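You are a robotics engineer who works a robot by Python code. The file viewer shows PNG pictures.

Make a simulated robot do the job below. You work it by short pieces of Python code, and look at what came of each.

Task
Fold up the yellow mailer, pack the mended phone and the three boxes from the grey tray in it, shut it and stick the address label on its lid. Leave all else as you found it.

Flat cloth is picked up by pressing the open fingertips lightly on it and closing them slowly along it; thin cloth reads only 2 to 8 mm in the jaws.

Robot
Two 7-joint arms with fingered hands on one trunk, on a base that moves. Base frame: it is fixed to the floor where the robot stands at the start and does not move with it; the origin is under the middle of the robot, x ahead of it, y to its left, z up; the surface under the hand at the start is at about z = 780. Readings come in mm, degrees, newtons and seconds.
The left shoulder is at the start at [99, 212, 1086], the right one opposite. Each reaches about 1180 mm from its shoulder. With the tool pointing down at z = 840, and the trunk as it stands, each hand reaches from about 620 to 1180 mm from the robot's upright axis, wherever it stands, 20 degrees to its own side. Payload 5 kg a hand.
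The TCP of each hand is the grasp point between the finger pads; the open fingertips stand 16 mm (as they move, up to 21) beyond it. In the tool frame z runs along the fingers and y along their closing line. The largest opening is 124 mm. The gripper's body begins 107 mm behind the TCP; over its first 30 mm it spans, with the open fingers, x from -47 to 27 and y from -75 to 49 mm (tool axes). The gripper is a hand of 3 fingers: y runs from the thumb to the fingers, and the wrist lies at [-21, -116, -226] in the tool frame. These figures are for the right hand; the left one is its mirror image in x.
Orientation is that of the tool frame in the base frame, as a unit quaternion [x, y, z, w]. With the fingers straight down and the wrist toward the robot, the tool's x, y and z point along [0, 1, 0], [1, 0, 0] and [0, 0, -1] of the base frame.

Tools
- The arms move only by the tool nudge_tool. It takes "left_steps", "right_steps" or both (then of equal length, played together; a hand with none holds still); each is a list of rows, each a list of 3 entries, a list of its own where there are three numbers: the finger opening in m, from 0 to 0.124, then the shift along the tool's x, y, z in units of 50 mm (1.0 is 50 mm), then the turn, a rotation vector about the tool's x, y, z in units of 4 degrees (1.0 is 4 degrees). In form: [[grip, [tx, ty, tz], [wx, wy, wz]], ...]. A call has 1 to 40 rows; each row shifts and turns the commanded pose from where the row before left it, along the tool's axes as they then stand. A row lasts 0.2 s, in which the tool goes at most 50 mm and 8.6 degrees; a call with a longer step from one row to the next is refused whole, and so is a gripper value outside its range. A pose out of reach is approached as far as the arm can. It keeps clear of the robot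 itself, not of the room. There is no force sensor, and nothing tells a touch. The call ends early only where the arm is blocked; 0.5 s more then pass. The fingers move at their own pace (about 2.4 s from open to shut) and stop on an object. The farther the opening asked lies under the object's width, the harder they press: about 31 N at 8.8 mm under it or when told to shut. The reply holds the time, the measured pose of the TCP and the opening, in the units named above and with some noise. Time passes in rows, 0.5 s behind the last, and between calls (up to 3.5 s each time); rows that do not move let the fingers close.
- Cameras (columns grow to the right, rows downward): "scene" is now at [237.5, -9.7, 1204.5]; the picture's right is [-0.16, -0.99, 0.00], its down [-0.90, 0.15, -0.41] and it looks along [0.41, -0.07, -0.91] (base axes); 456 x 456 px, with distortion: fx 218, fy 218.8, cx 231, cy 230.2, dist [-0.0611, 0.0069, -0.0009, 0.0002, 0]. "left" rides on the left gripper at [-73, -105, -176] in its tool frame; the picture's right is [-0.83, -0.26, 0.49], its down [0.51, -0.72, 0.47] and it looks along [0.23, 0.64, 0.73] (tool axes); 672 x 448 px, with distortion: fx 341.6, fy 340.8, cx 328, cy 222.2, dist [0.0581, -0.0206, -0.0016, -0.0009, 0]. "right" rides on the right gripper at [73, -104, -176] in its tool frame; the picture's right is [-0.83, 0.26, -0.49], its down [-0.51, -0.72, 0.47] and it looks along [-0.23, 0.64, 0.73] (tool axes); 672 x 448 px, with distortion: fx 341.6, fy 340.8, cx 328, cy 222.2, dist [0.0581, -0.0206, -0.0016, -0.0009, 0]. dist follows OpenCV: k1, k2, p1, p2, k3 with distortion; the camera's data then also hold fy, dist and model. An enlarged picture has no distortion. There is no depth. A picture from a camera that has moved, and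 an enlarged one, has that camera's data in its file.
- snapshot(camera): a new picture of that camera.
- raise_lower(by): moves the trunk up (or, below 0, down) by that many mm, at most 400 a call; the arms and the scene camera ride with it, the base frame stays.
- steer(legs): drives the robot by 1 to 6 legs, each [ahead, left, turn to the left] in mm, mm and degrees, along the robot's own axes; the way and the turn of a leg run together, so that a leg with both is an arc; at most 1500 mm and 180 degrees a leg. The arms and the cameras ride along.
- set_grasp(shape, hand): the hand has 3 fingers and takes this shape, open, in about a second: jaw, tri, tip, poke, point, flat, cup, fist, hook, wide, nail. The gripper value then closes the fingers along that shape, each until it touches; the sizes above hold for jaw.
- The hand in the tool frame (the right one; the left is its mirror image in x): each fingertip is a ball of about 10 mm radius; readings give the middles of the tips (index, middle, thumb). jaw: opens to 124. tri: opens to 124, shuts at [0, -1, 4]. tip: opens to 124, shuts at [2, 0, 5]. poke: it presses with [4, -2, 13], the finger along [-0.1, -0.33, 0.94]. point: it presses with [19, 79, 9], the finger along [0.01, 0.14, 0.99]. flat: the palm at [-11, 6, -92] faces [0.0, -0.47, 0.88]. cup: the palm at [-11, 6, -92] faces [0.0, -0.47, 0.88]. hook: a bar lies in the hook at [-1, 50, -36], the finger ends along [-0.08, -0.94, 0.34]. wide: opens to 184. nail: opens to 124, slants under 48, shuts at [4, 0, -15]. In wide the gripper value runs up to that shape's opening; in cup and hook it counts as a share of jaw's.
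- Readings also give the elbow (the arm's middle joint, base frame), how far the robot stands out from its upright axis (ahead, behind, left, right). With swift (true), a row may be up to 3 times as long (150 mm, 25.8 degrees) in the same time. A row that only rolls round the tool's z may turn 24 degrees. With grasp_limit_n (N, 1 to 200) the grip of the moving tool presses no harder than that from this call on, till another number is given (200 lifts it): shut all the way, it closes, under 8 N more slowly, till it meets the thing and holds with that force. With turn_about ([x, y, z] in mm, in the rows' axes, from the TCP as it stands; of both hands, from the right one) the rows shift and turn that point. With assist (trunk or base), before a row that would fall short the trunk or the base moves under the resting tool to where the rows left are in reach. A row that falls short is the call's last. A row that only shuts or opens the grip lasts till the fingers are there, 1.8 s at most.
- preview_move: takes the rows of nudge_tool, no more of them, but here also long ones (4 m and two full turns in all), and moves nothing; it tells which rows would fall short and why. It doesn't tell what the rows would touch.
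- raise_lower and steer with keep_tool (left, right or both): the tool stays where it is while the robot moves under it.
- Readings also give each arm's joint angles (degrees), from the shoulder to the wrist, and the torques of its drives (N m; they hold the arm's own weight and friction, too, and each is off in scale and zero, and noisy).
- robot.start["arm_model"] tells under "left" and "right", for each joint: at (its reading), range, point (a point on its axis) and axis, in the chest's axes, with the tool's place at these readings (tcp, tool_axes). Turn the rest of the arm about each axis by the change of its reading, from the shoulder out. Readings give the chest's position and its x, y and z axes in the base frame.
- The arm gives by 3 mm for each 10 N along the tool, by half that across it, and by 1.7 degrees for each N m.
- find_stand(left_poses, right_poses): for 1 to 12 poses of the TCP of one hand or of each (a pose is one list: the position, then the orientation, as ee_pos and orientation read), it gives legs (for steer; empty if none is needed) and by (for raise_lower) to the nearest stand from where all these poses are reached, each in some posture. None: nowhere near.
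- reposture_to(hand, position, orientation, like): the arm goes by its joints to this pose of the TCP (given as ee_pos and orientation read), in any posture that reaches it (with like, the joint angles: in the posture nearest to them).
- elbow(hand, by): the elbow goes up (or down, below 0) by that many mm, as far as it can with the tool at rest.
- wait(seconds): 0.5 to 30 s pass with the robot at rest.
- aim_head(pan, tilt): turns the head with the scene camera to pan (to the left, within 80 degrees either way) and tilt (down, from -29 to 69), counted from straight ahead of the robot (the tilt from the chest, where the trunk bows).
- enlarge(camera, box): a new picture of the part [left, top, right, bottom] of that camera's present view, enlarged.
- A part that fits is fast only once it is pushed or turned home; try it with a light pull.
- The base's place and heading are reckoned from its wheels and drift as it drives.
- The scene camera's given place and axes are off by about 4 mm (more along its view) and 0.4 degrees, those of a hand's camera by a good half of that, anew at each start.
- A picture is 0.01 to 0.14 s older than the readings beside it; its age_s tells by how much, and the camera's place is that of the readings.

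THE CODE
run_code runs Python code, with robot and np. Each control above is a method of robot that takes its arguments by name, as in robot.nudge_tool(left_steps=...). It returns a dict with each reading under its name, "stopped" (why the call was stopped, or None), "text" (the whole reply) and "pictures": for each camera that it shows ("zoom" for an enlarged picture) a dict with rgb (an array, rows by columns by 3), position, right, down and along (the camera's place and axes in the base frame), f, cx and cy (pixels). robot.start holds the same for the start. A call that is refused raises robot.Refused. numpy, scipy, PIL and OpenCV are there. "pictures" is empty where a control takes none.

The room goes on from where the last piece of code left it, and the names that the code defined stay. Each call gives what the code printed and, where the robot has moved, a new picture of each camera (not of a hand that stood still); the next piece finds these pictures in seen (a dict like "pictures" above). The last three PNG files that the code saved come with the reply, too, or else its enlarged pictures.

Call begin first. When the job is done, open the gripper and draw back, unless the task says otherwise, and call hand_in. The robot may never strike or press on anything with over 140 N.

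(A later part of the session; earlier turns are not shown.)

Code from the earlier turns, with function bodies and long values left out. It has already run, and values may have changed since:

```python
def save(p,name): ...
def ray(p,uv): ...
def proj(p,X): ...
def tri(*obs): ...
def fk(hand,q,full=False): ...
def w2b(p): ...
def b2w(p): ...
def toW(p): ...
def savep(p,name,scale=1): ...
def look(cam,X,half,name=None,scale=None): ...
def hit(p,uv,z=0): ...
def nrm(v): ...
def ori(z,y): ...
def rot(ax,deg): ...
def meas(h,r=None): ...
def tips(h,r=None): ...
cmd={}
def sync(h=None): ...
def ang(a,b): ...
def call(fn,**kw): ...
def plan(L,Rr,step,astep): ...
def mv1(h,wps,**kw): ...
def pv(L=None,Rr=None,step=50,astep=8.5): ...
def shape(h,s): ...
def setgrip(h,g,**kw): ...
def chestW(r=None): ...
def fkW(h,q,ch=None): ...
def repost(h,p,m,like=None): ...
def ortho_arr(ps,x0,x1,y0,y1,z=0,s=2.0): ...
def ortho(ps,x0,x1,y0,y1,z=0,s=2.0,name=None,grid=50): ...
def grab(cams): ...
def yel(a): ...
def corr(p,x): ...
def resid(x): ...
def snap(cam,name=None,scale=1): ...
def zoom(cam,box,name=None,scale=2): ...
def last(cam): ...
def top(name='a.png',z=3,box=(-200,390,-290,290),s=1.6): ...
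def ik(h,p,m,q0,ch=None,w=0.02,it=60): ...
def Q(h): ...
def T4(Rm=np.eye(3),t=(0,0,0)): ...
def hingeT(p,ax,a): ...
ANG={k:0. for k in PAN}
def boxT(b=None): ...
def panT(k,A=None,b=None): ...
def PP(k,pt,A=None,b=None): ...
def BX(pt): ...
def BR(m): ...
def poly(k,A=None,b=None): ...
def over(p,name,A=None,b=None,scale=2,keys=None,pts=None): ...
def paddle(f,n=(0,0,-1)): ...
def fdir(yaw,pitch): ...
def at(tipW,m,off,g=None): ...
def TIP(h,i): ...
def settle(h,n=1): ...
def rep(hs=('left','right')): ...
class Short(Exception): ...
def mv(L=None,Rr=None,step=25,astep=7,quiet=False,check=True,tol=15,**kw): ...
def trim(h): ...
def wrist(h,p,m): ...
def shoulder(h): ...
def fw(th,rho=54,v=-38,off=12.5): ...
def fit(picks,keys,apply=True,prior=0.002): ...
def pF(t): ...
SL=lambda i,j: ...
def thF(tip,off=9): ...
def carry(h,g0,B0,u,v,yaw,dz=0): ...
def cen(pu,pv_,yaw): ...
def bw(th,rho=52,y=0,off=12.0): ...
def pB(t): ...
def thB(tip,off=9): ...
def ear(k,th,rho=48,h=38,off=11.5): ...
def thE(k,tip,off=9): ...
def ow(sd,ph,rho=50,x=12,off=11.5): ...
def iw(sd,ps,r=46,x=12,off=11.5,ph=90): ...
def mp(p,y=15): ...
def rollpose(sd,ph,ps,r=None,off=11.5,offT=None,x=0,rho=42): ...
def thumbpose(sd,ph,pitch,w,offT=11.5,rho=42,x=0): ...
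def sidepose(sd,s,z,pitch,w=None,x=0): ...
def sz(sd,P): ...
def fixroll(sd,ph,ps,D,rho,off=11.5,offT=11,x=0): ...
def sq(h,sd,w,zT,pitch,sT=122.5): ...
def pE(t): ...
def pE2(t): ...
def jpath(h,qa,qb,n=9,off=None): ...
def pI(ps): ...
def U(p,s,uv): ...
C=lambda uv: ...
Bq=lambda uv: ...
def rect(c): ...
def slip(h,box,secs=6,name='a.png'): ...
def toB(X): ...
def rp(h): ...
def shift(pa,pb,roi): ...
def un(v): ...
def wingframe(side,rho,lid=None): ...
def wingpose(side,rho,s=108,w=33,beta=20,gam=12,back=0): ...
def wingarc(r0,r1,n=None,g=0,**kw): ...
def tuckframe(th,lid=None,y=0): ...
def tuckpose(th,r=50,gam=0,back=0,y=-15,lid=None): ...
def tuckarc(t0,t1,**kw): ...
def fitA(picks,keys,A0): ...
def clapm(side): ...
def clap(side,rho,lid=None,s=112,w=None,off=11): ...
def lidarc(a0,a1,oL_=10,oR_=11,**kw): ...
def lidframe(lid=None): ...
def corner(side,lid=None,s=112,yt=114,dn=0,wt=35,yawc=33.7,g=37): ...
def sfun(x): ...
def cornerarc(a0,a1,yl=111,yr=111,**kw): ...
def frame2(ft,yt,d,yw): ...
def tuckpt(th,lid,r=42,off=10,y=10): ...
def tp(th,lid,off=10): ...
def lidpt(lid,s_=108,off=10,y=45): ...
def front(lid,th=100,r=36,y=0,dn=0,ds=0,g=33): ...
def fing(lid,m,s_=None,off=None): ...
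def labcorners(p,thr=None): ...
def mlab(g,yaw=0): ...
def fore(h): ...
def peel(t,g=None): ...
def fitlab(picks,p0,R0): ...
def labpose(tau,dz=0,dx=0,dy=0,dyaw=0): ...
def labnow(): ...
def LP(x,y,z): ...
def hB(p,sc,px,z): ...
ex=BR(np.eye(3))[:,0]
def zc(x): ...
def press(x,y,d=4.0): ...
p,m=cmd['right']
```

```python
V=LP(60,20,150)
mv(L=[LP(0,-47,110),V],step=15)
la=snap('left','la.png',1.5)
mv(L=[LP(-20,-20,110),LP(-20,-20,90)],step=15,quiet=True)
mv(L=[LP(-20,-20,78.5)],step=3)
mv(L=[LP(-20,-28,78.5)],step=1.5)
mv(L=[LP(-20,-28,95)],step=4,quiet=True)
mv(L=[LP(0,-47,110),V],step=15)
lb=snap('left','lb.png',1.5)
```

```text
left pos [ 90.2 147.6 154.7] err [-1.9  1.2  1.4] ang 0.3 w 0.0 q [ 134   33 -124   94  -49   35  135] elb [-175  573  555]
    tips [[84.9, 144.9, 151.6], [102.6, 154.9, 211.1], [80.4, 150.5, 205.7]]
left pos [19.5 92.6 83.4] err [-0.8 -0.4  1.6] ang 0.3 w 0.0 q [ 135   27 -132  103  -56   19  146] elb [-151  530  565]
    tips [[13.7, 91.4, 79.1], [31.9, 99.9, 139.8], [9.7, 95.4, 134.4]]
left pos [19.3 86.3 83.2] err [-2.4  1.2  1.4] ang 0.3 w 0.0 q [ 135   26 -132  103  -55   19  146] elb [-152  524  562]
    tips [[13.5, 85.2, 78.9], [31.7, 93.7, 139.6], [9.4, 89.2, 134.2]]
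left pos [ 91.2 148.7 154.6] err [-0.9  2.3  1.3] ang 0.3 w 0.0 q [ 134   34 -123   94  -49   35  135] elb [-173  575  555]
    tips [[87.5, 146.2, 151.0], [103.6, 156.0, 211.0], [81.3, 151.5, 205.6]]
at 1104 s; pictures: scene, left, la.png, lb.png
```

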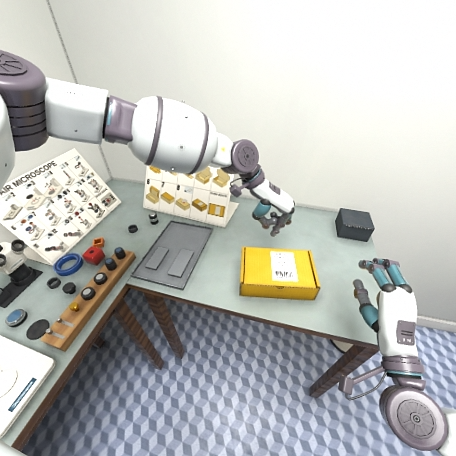

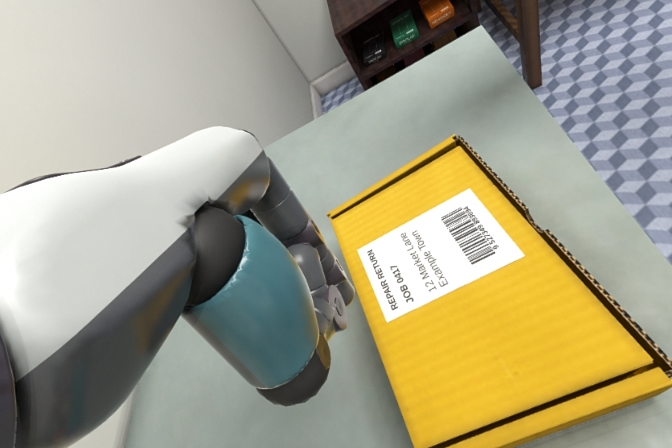

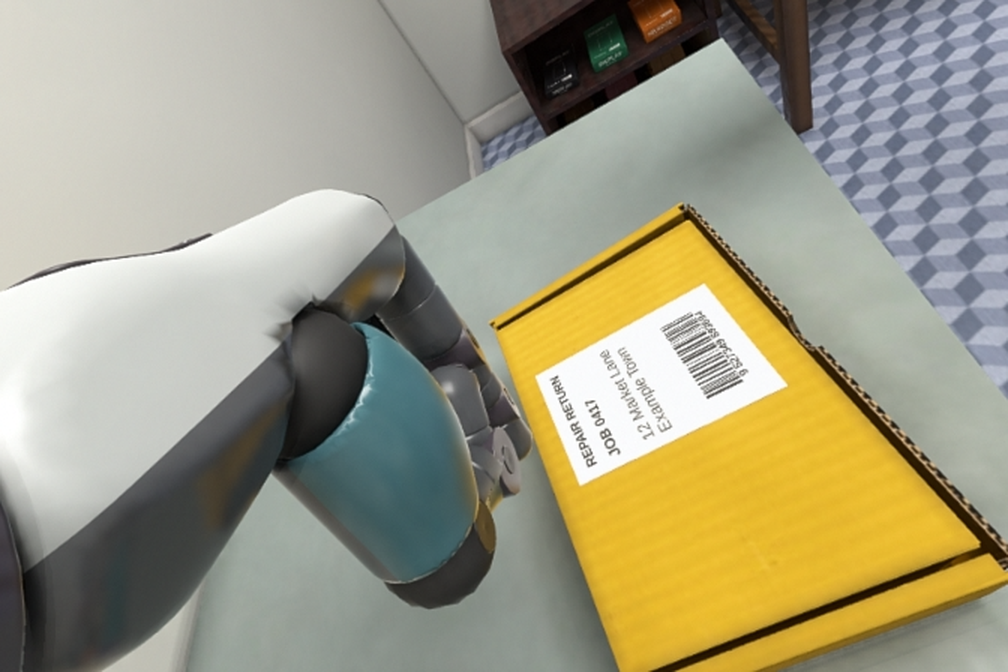

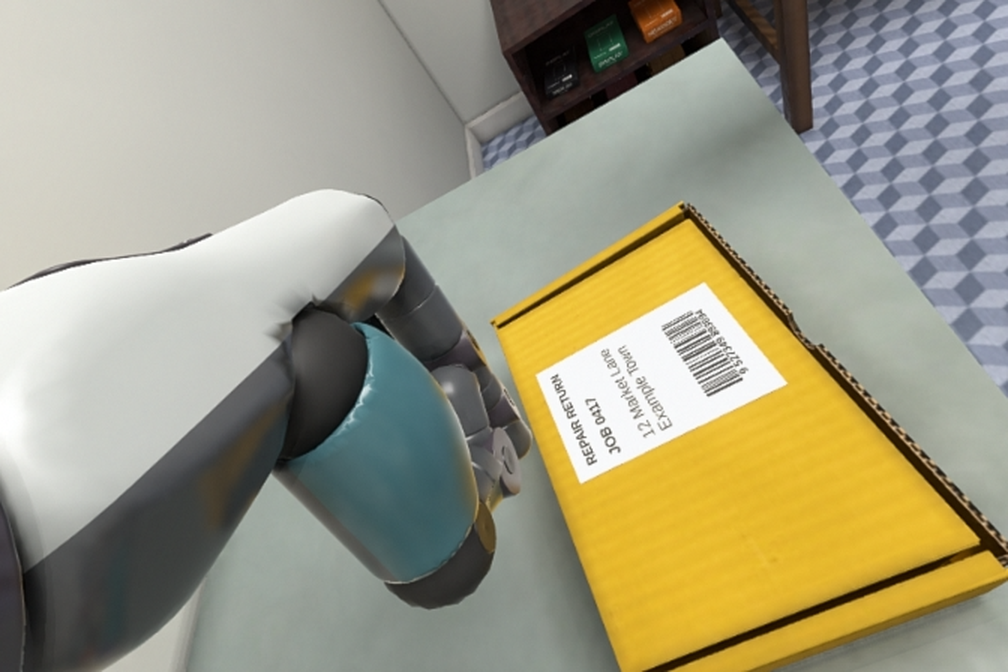

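```python
mv(L=[LP(0,-30,110),LP(-10,-28,88)],step=15)
mv(L=[LP(-10,-28,77.3)],step=3)
mv(L=[LP(-10,-16,77.3)],step=1.5)
lc=snap('left')
mv(L=[LP(-10,-16,95)],step=4,quiet=True)
mv(L=[LP(0,-47,110),V],step=15)
lb=snap('left','lb.png',1.5)
```

```text
left pos [30.7 87.4 91.6] err [-0.9  0.5  0.3] ang 0.3 w 0.0 q [ 135   27 -131  101  -55   21  145] elb [-152  528  563]
    tips [[27.1, 84.9, 88.0], [43.1, 94.7, 148.0], [20.9, 90.2, 142.6]]
left pos [31.9 86.7 83.9] err [ 0.3 -0.2  3.3] ang 0.3 w 0.0 q [ 134   27 -131  101  -55   21  145] elb [-148  526  556]
    tips [[27.4, 84.3, 79.6], [44.3, 94.0, 140.3], [22.0, 89.5, 134.9]]
left pos [28.8 97.9 84.6] err [-0.6 -0.7  4. ] ang 0.3 w 0.0 q [ 134   28 -131  102  -55   21  144] elb [-157  537  562]
    tips [[24.8, 95.0, 80.7], [41.3, 105.4, 141.0], [19.1, 100.9, 135.6]]
left pos [ 91.7 148.7 155.8] err [-0.4  2.3  2.5] ang 0.4 w 0.0 q [ 134   34 -123   94  -50   35  136] elb [-171  576  552]
    tips [[87.0, 147.9, 151.7], [104.1, 156.1, 212.2], [83.2, 151.7, 206.3]]
at 1113 s; pictures: scene, lb.png
```

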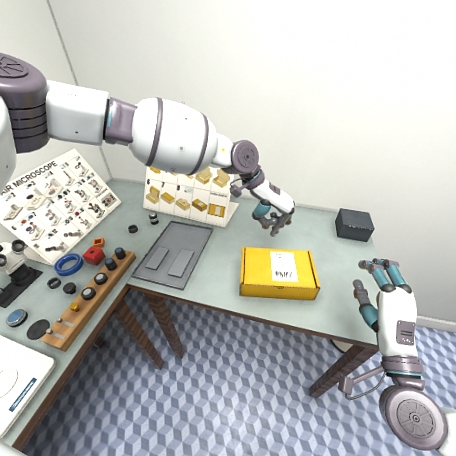

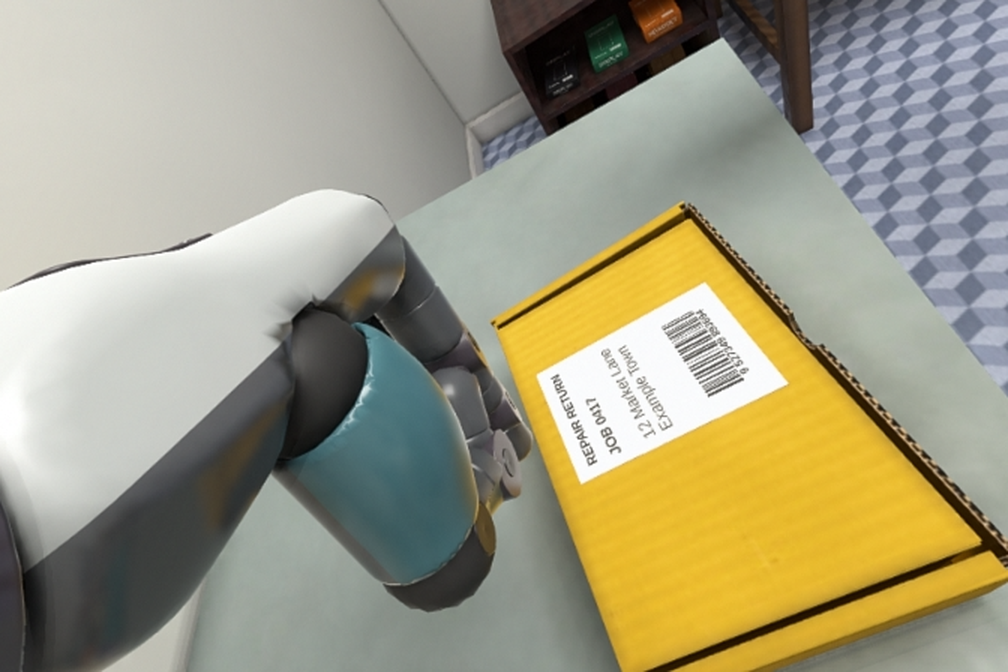

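```python
mv(L=[LP(2,-20,110),LP(2,-20,88)],step=15,quiet=True)
for z in (78,76,74.5):
    mv(L=[LP(2,-20,z)],step=2)
call('wait',seconds=2); rep(('left',))
mv(L=[LP(2,-20,95)],step=4,quiet=True)
mv(L=[LP(0,-20,120),LP(60,60,190)],step=15)
lb=snap('left','lb.png',1.5)
over(lb,'lo.png',ANG,scale=1.5,keys=['lid','F','B'])
```

```text
left pos [41.4 98.8 85.3] err [-0.5  2.   4. ] ang 0.4 w 0.0 q [ 132   28 -129  100  -55   23  143] elb [-154  533  545]
    tips [[37.1, 97.3, 81.4], [53.8, 106.3, 141.7], [32.9, 101.8, 135.8]]
left pos [41.1 98.3 85.2] err [-0.8  1.4  5.9] ang 0.3 w 0.0 q [ 132   28 -129  100  -55   23  143] elb [-152  536  546]
    tips [[36.6, 96.2, 81.4], [53.6, 105.7, 141.6], [31.7, 101.1, 135.6]]
left pos [43.2 96.6 84.8] err [ 1.2 -0.2  7. ] ang 0.3 w 0.0 q [ 132   28 -129   99  -55   23  143] elb [-150  535  545]
    tips [[38.5, 96.2, 81.9], [55.6, 104.1, 141.2], [33.7, 99.4, 135.2]]
left pos [40.9 96.4 85. ] err [-1.1 -0.4  7.2] ang 0.3 w 0.0 q [ 132   28 -129   99  -55   23  143] elb [-152  538  544]
    tips [[35.9, 95.1, 81.2], [53.3, 103.9, 141.4], [31.4, 99.2, 135.4]]
left pos [ 84.6 186.1 192.8] err [-0.4  0.3 -0.5] ang 0.3 w 0.0 q [ 137   38 -123   97  -48   39  134] elb [-202  607  572]
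    tips [[80.8, 182.9, 188.7], [97.2, 193.3, 249.2], [75.2, 188.7, 243.2]]
at 1124 s; pictures: scene, left, lb.png, lo.png
```

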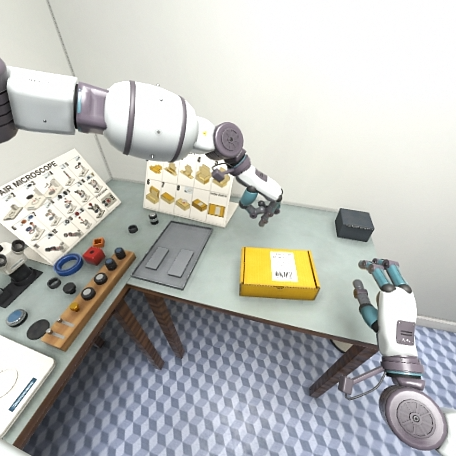

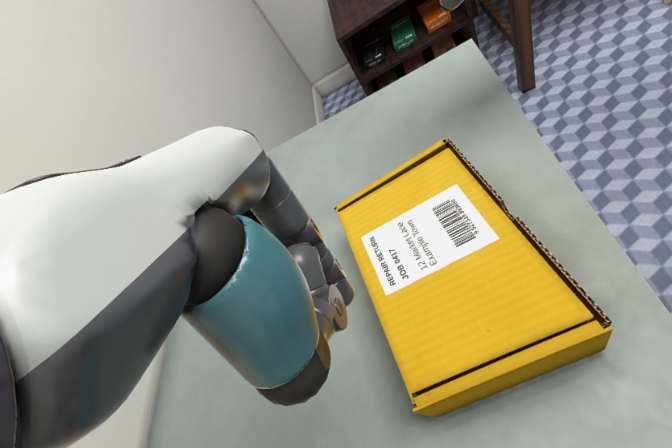

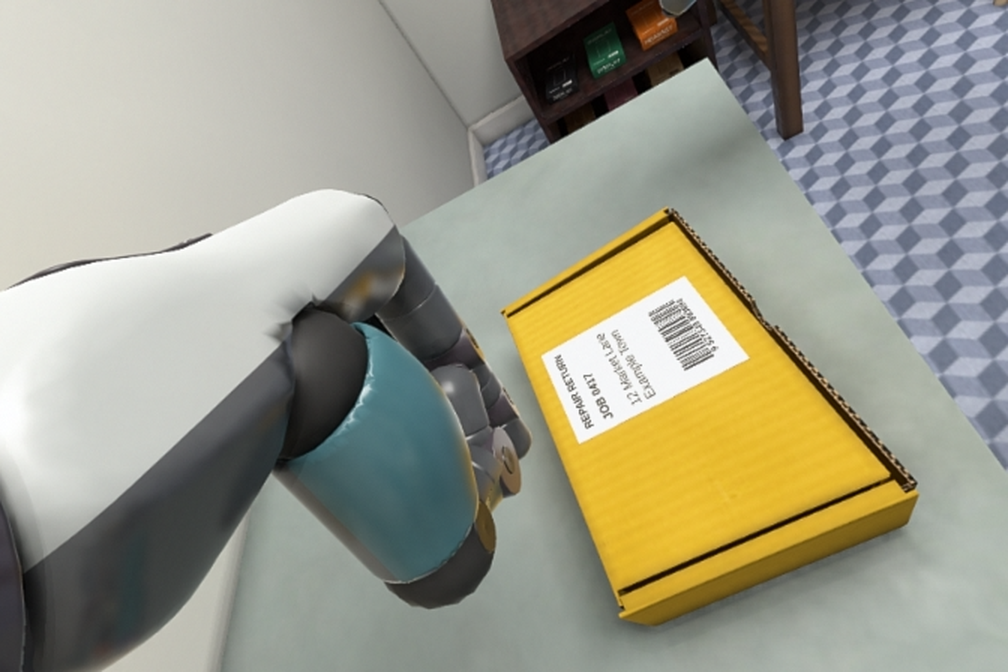

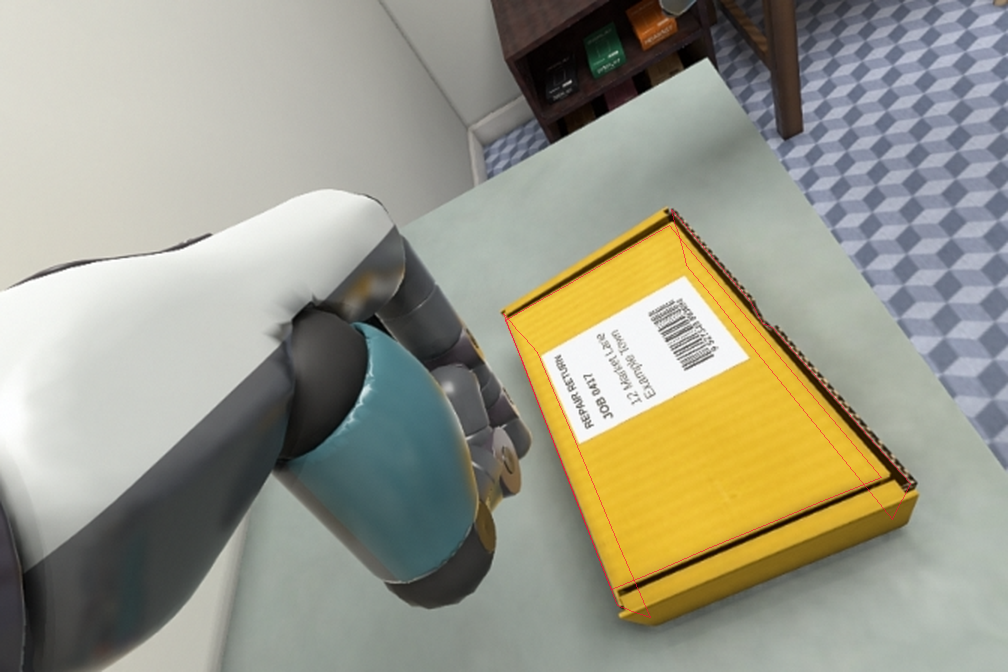

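```python
P=np.array([hB(lb,1.5,px,z) for px,z in [((541,354),73),((579,444),73),((749,359),69.7),((685,277),69.7)]])
print(P, P.mean(0))
p,m=cmd['left']
mv(L=[(p+np.array([-20,70,70]),m,None)],step=20)
shape('left','jaw')
p,m=cmd['right']
mv(Rr=[(p+np.array([0,0,30]),m,124)],step=15,grasp_limit_n=200)
call('wait',seconds=2); rep(('left','right'))
s=snap('scene','s.png',2)
z1=zoom('scene',[225,225,335,315],'z1.png',1.8)
z2=zoom('scene',[135,160,245,290],'z2.png',1.8)
```

```text
[[ 56.3 -56.6  68.5]
 [ 56.8  21.3  68.5]
 [-57.5  21.2  65.2]
 [-57.5 -54.2  65.2]] [ -0.48 -17.07  66.85]
left pos [ 65.3 258.5 263.8] err [0.3 2.7 0.5] ang 0.3 w 0.0 q [ 144   47 -122  100  -47   47  132] elb [-256  662  594]
    tips [[61.5, 255.3, 259.7], [77.8, 265.8, 320.2], [55.8, 261.2, 314.2]]
left jaw 117.9 [[-8.2, 68.9, 4.1], [15.8, 69.2, 6.1], [-0.7, -70.3, 2.8]]
right pos [-67.8 -72.1 236.4] err [-0.1 -0.8 -0.3] ang 0.1 w 50.2 q [ 63  71 -79 141 -67 -72 117] elb [-463 -527  303]
    tips [[-52.2, -66.2, 270.7], [-48.4, -89.6, 267.2], [-76.3, -68.7, 199.5]]
left pos [ 64.1 257.  263.6] err [-0.9  1.2  0.3] ang 0.3 w 122.3 q [ 144   47 -122  100  -47   47  132] elb [-253  662  594]
    tips [[68.4, 185.4, 259.5], [92.4, 189.8, 258.2], [51.6, 328.2, 261.1]]
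right pos [-67.7 -72.2 236.4] err [-0.1 -0.8 -0.3] ang 0.1 w 121.3 q [ 63  71 -79 141 -67 -72 117] elb [-463 -527  303]
    tips [[-42.5, -67.5, 302.4], [-38.0, -92.4, 300.0], [-90.0, -66.3, 166.9]]
at 1130 s; pictures: scene, right, left, s.png, z1.png, z2.png
```

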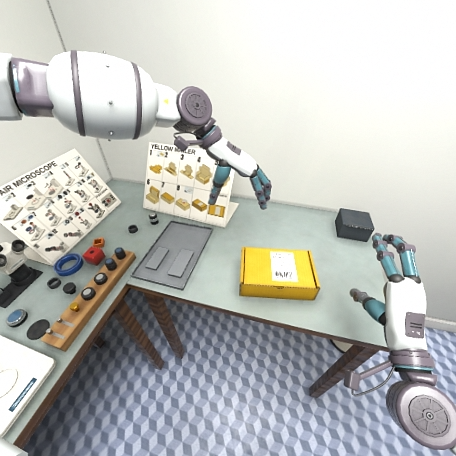

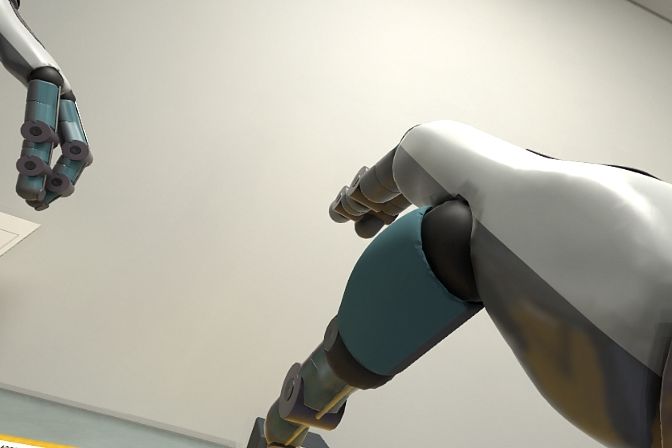

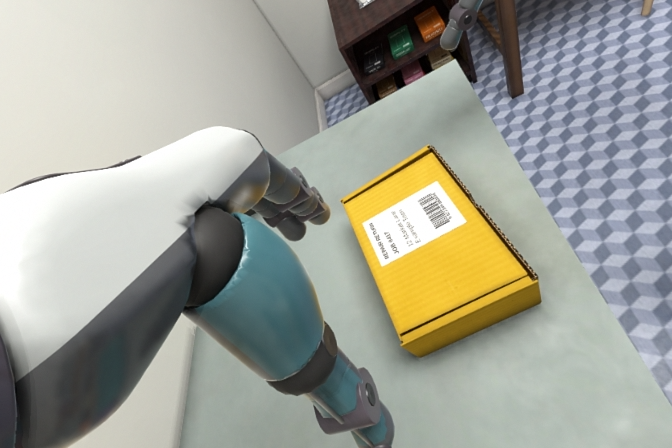

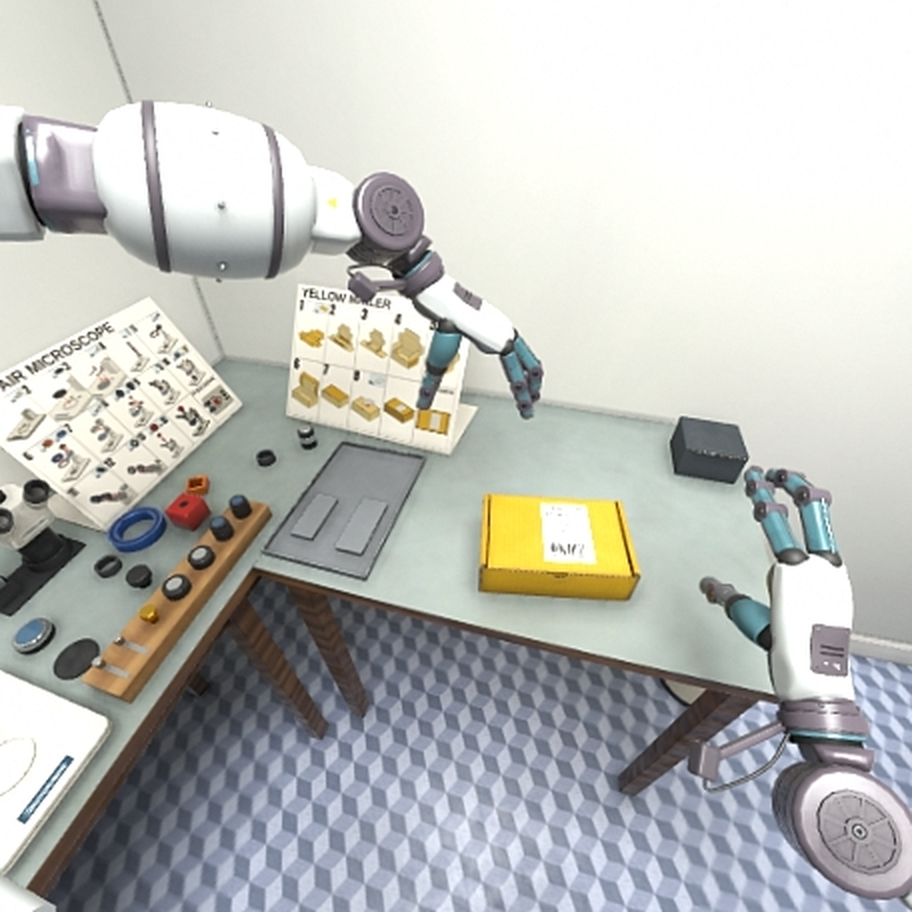

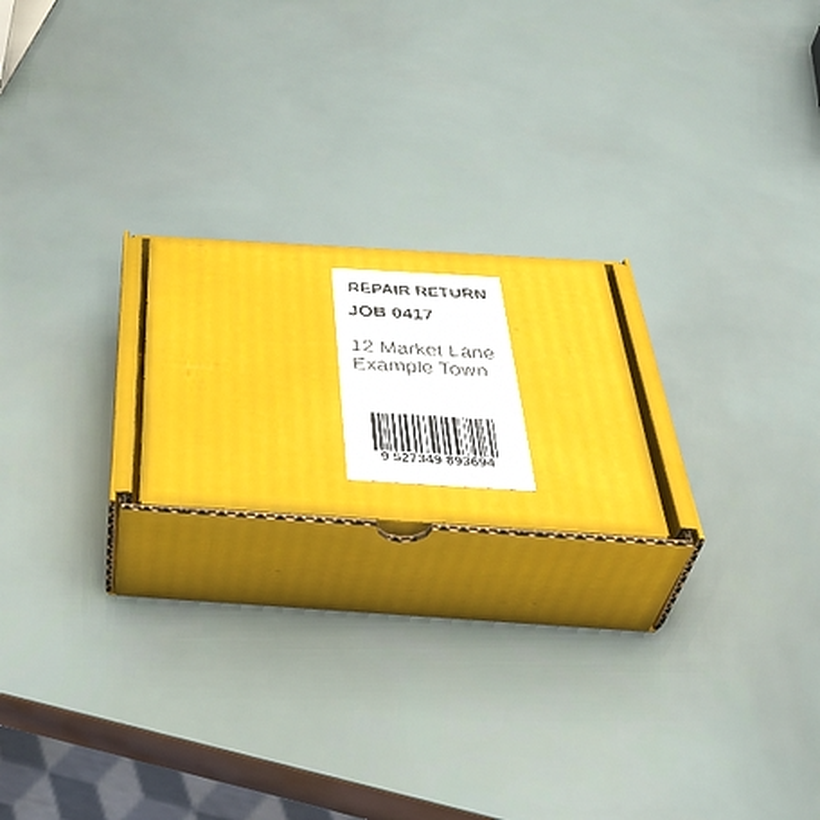

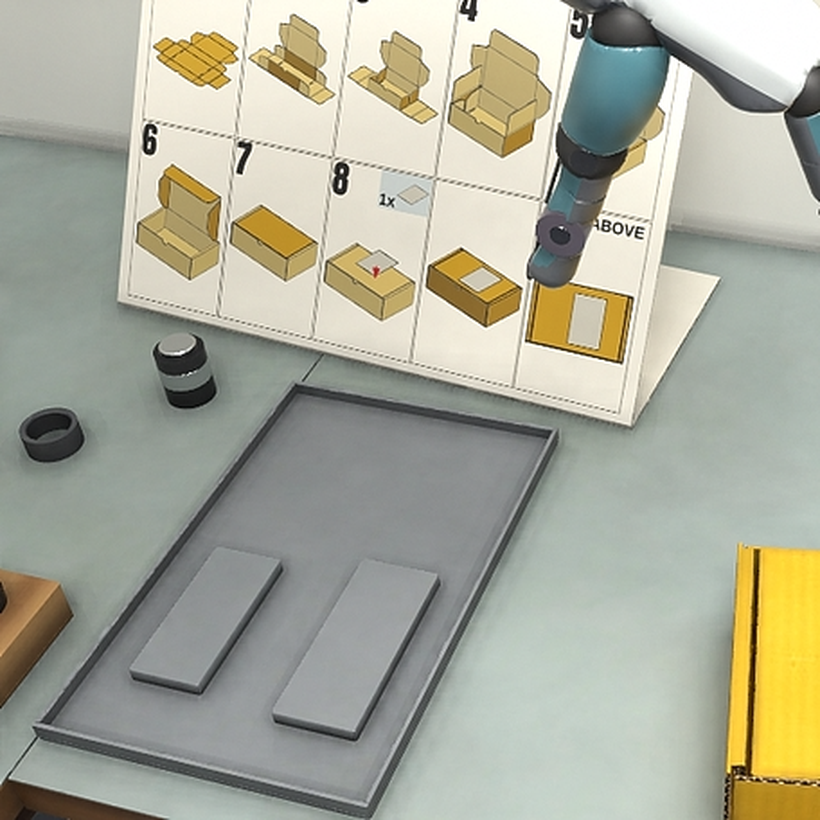

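```python
p,m=cmd['left']
try:
    mv(L=[(p+np.array([-80,20,30]),m,124)],step=20)
except Short as e:
    print(e)
call('wait',seconds=8)
z1=zoom('scene',[225,225,335,315],'z1.png',1.8)
z3=zoom('scene',[320,190,390,260],'z3.png',1.2)
s=snap('scene','s.png',2)
```

```text
left pos [-15.2 277.2 294.3] err [-0.3  1.5  1. ] ang 0.3 w 122.3 q [ 149   56 -122  113  -53   48  140] elb [-317  712  595]
    tips [[-10.9, 205.6, 290.3], [13.1, 210.1, 289.1], [-27.7, 348.4, 291.7]]
at 1139 s; pictures: scene, left, z1.png, z3.png, s.png
```

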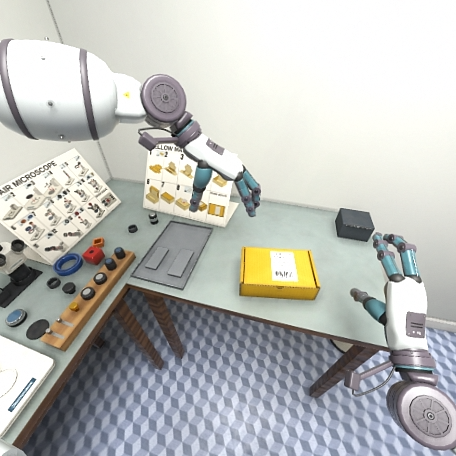

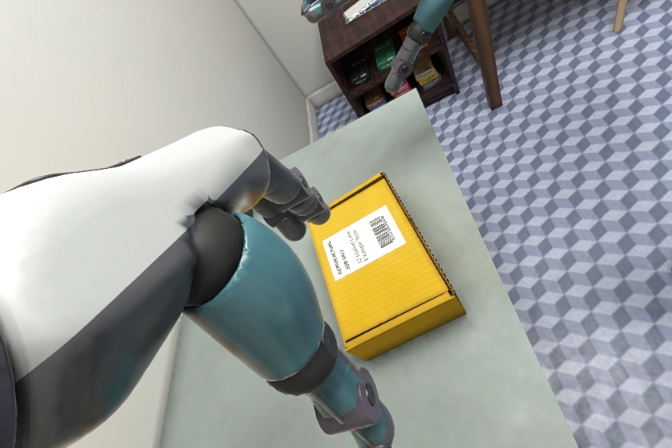

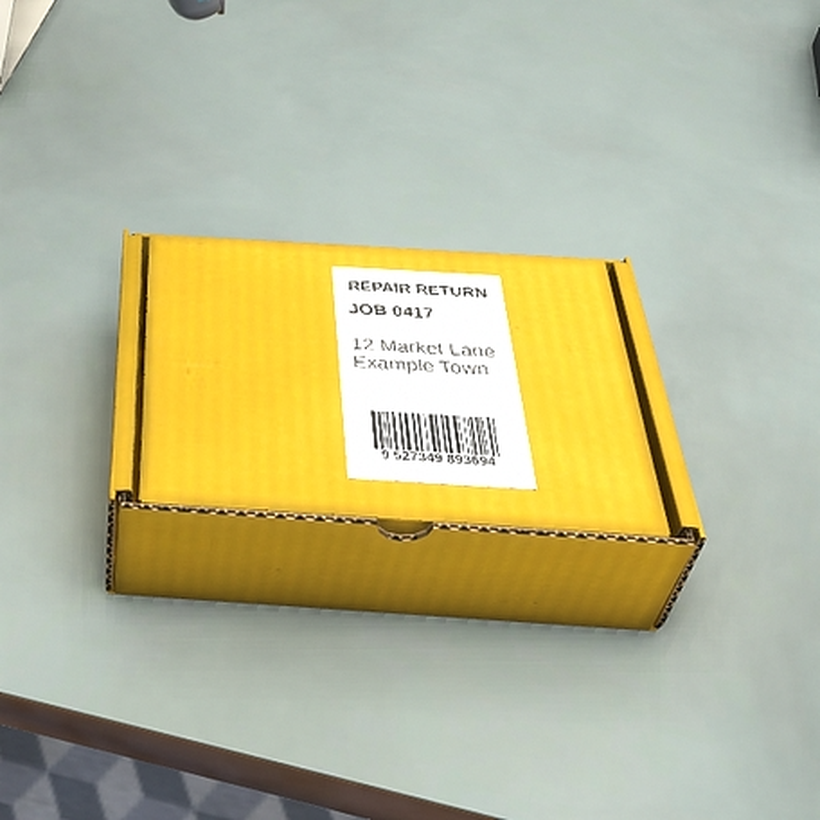

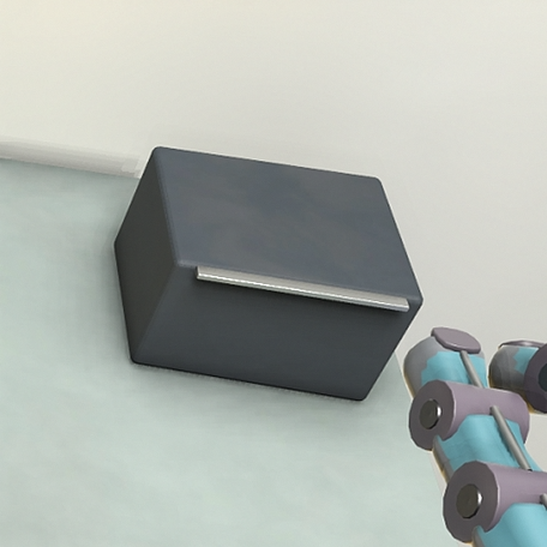

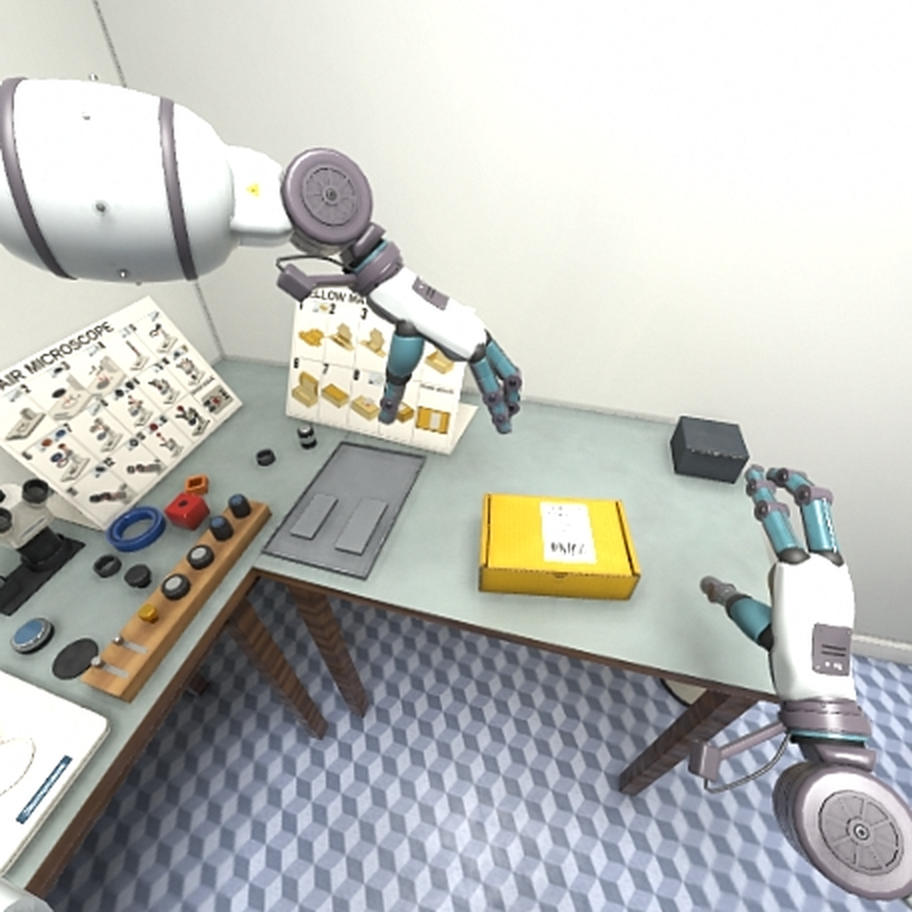

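Request:
hand_in()

```text
Handed in.
```

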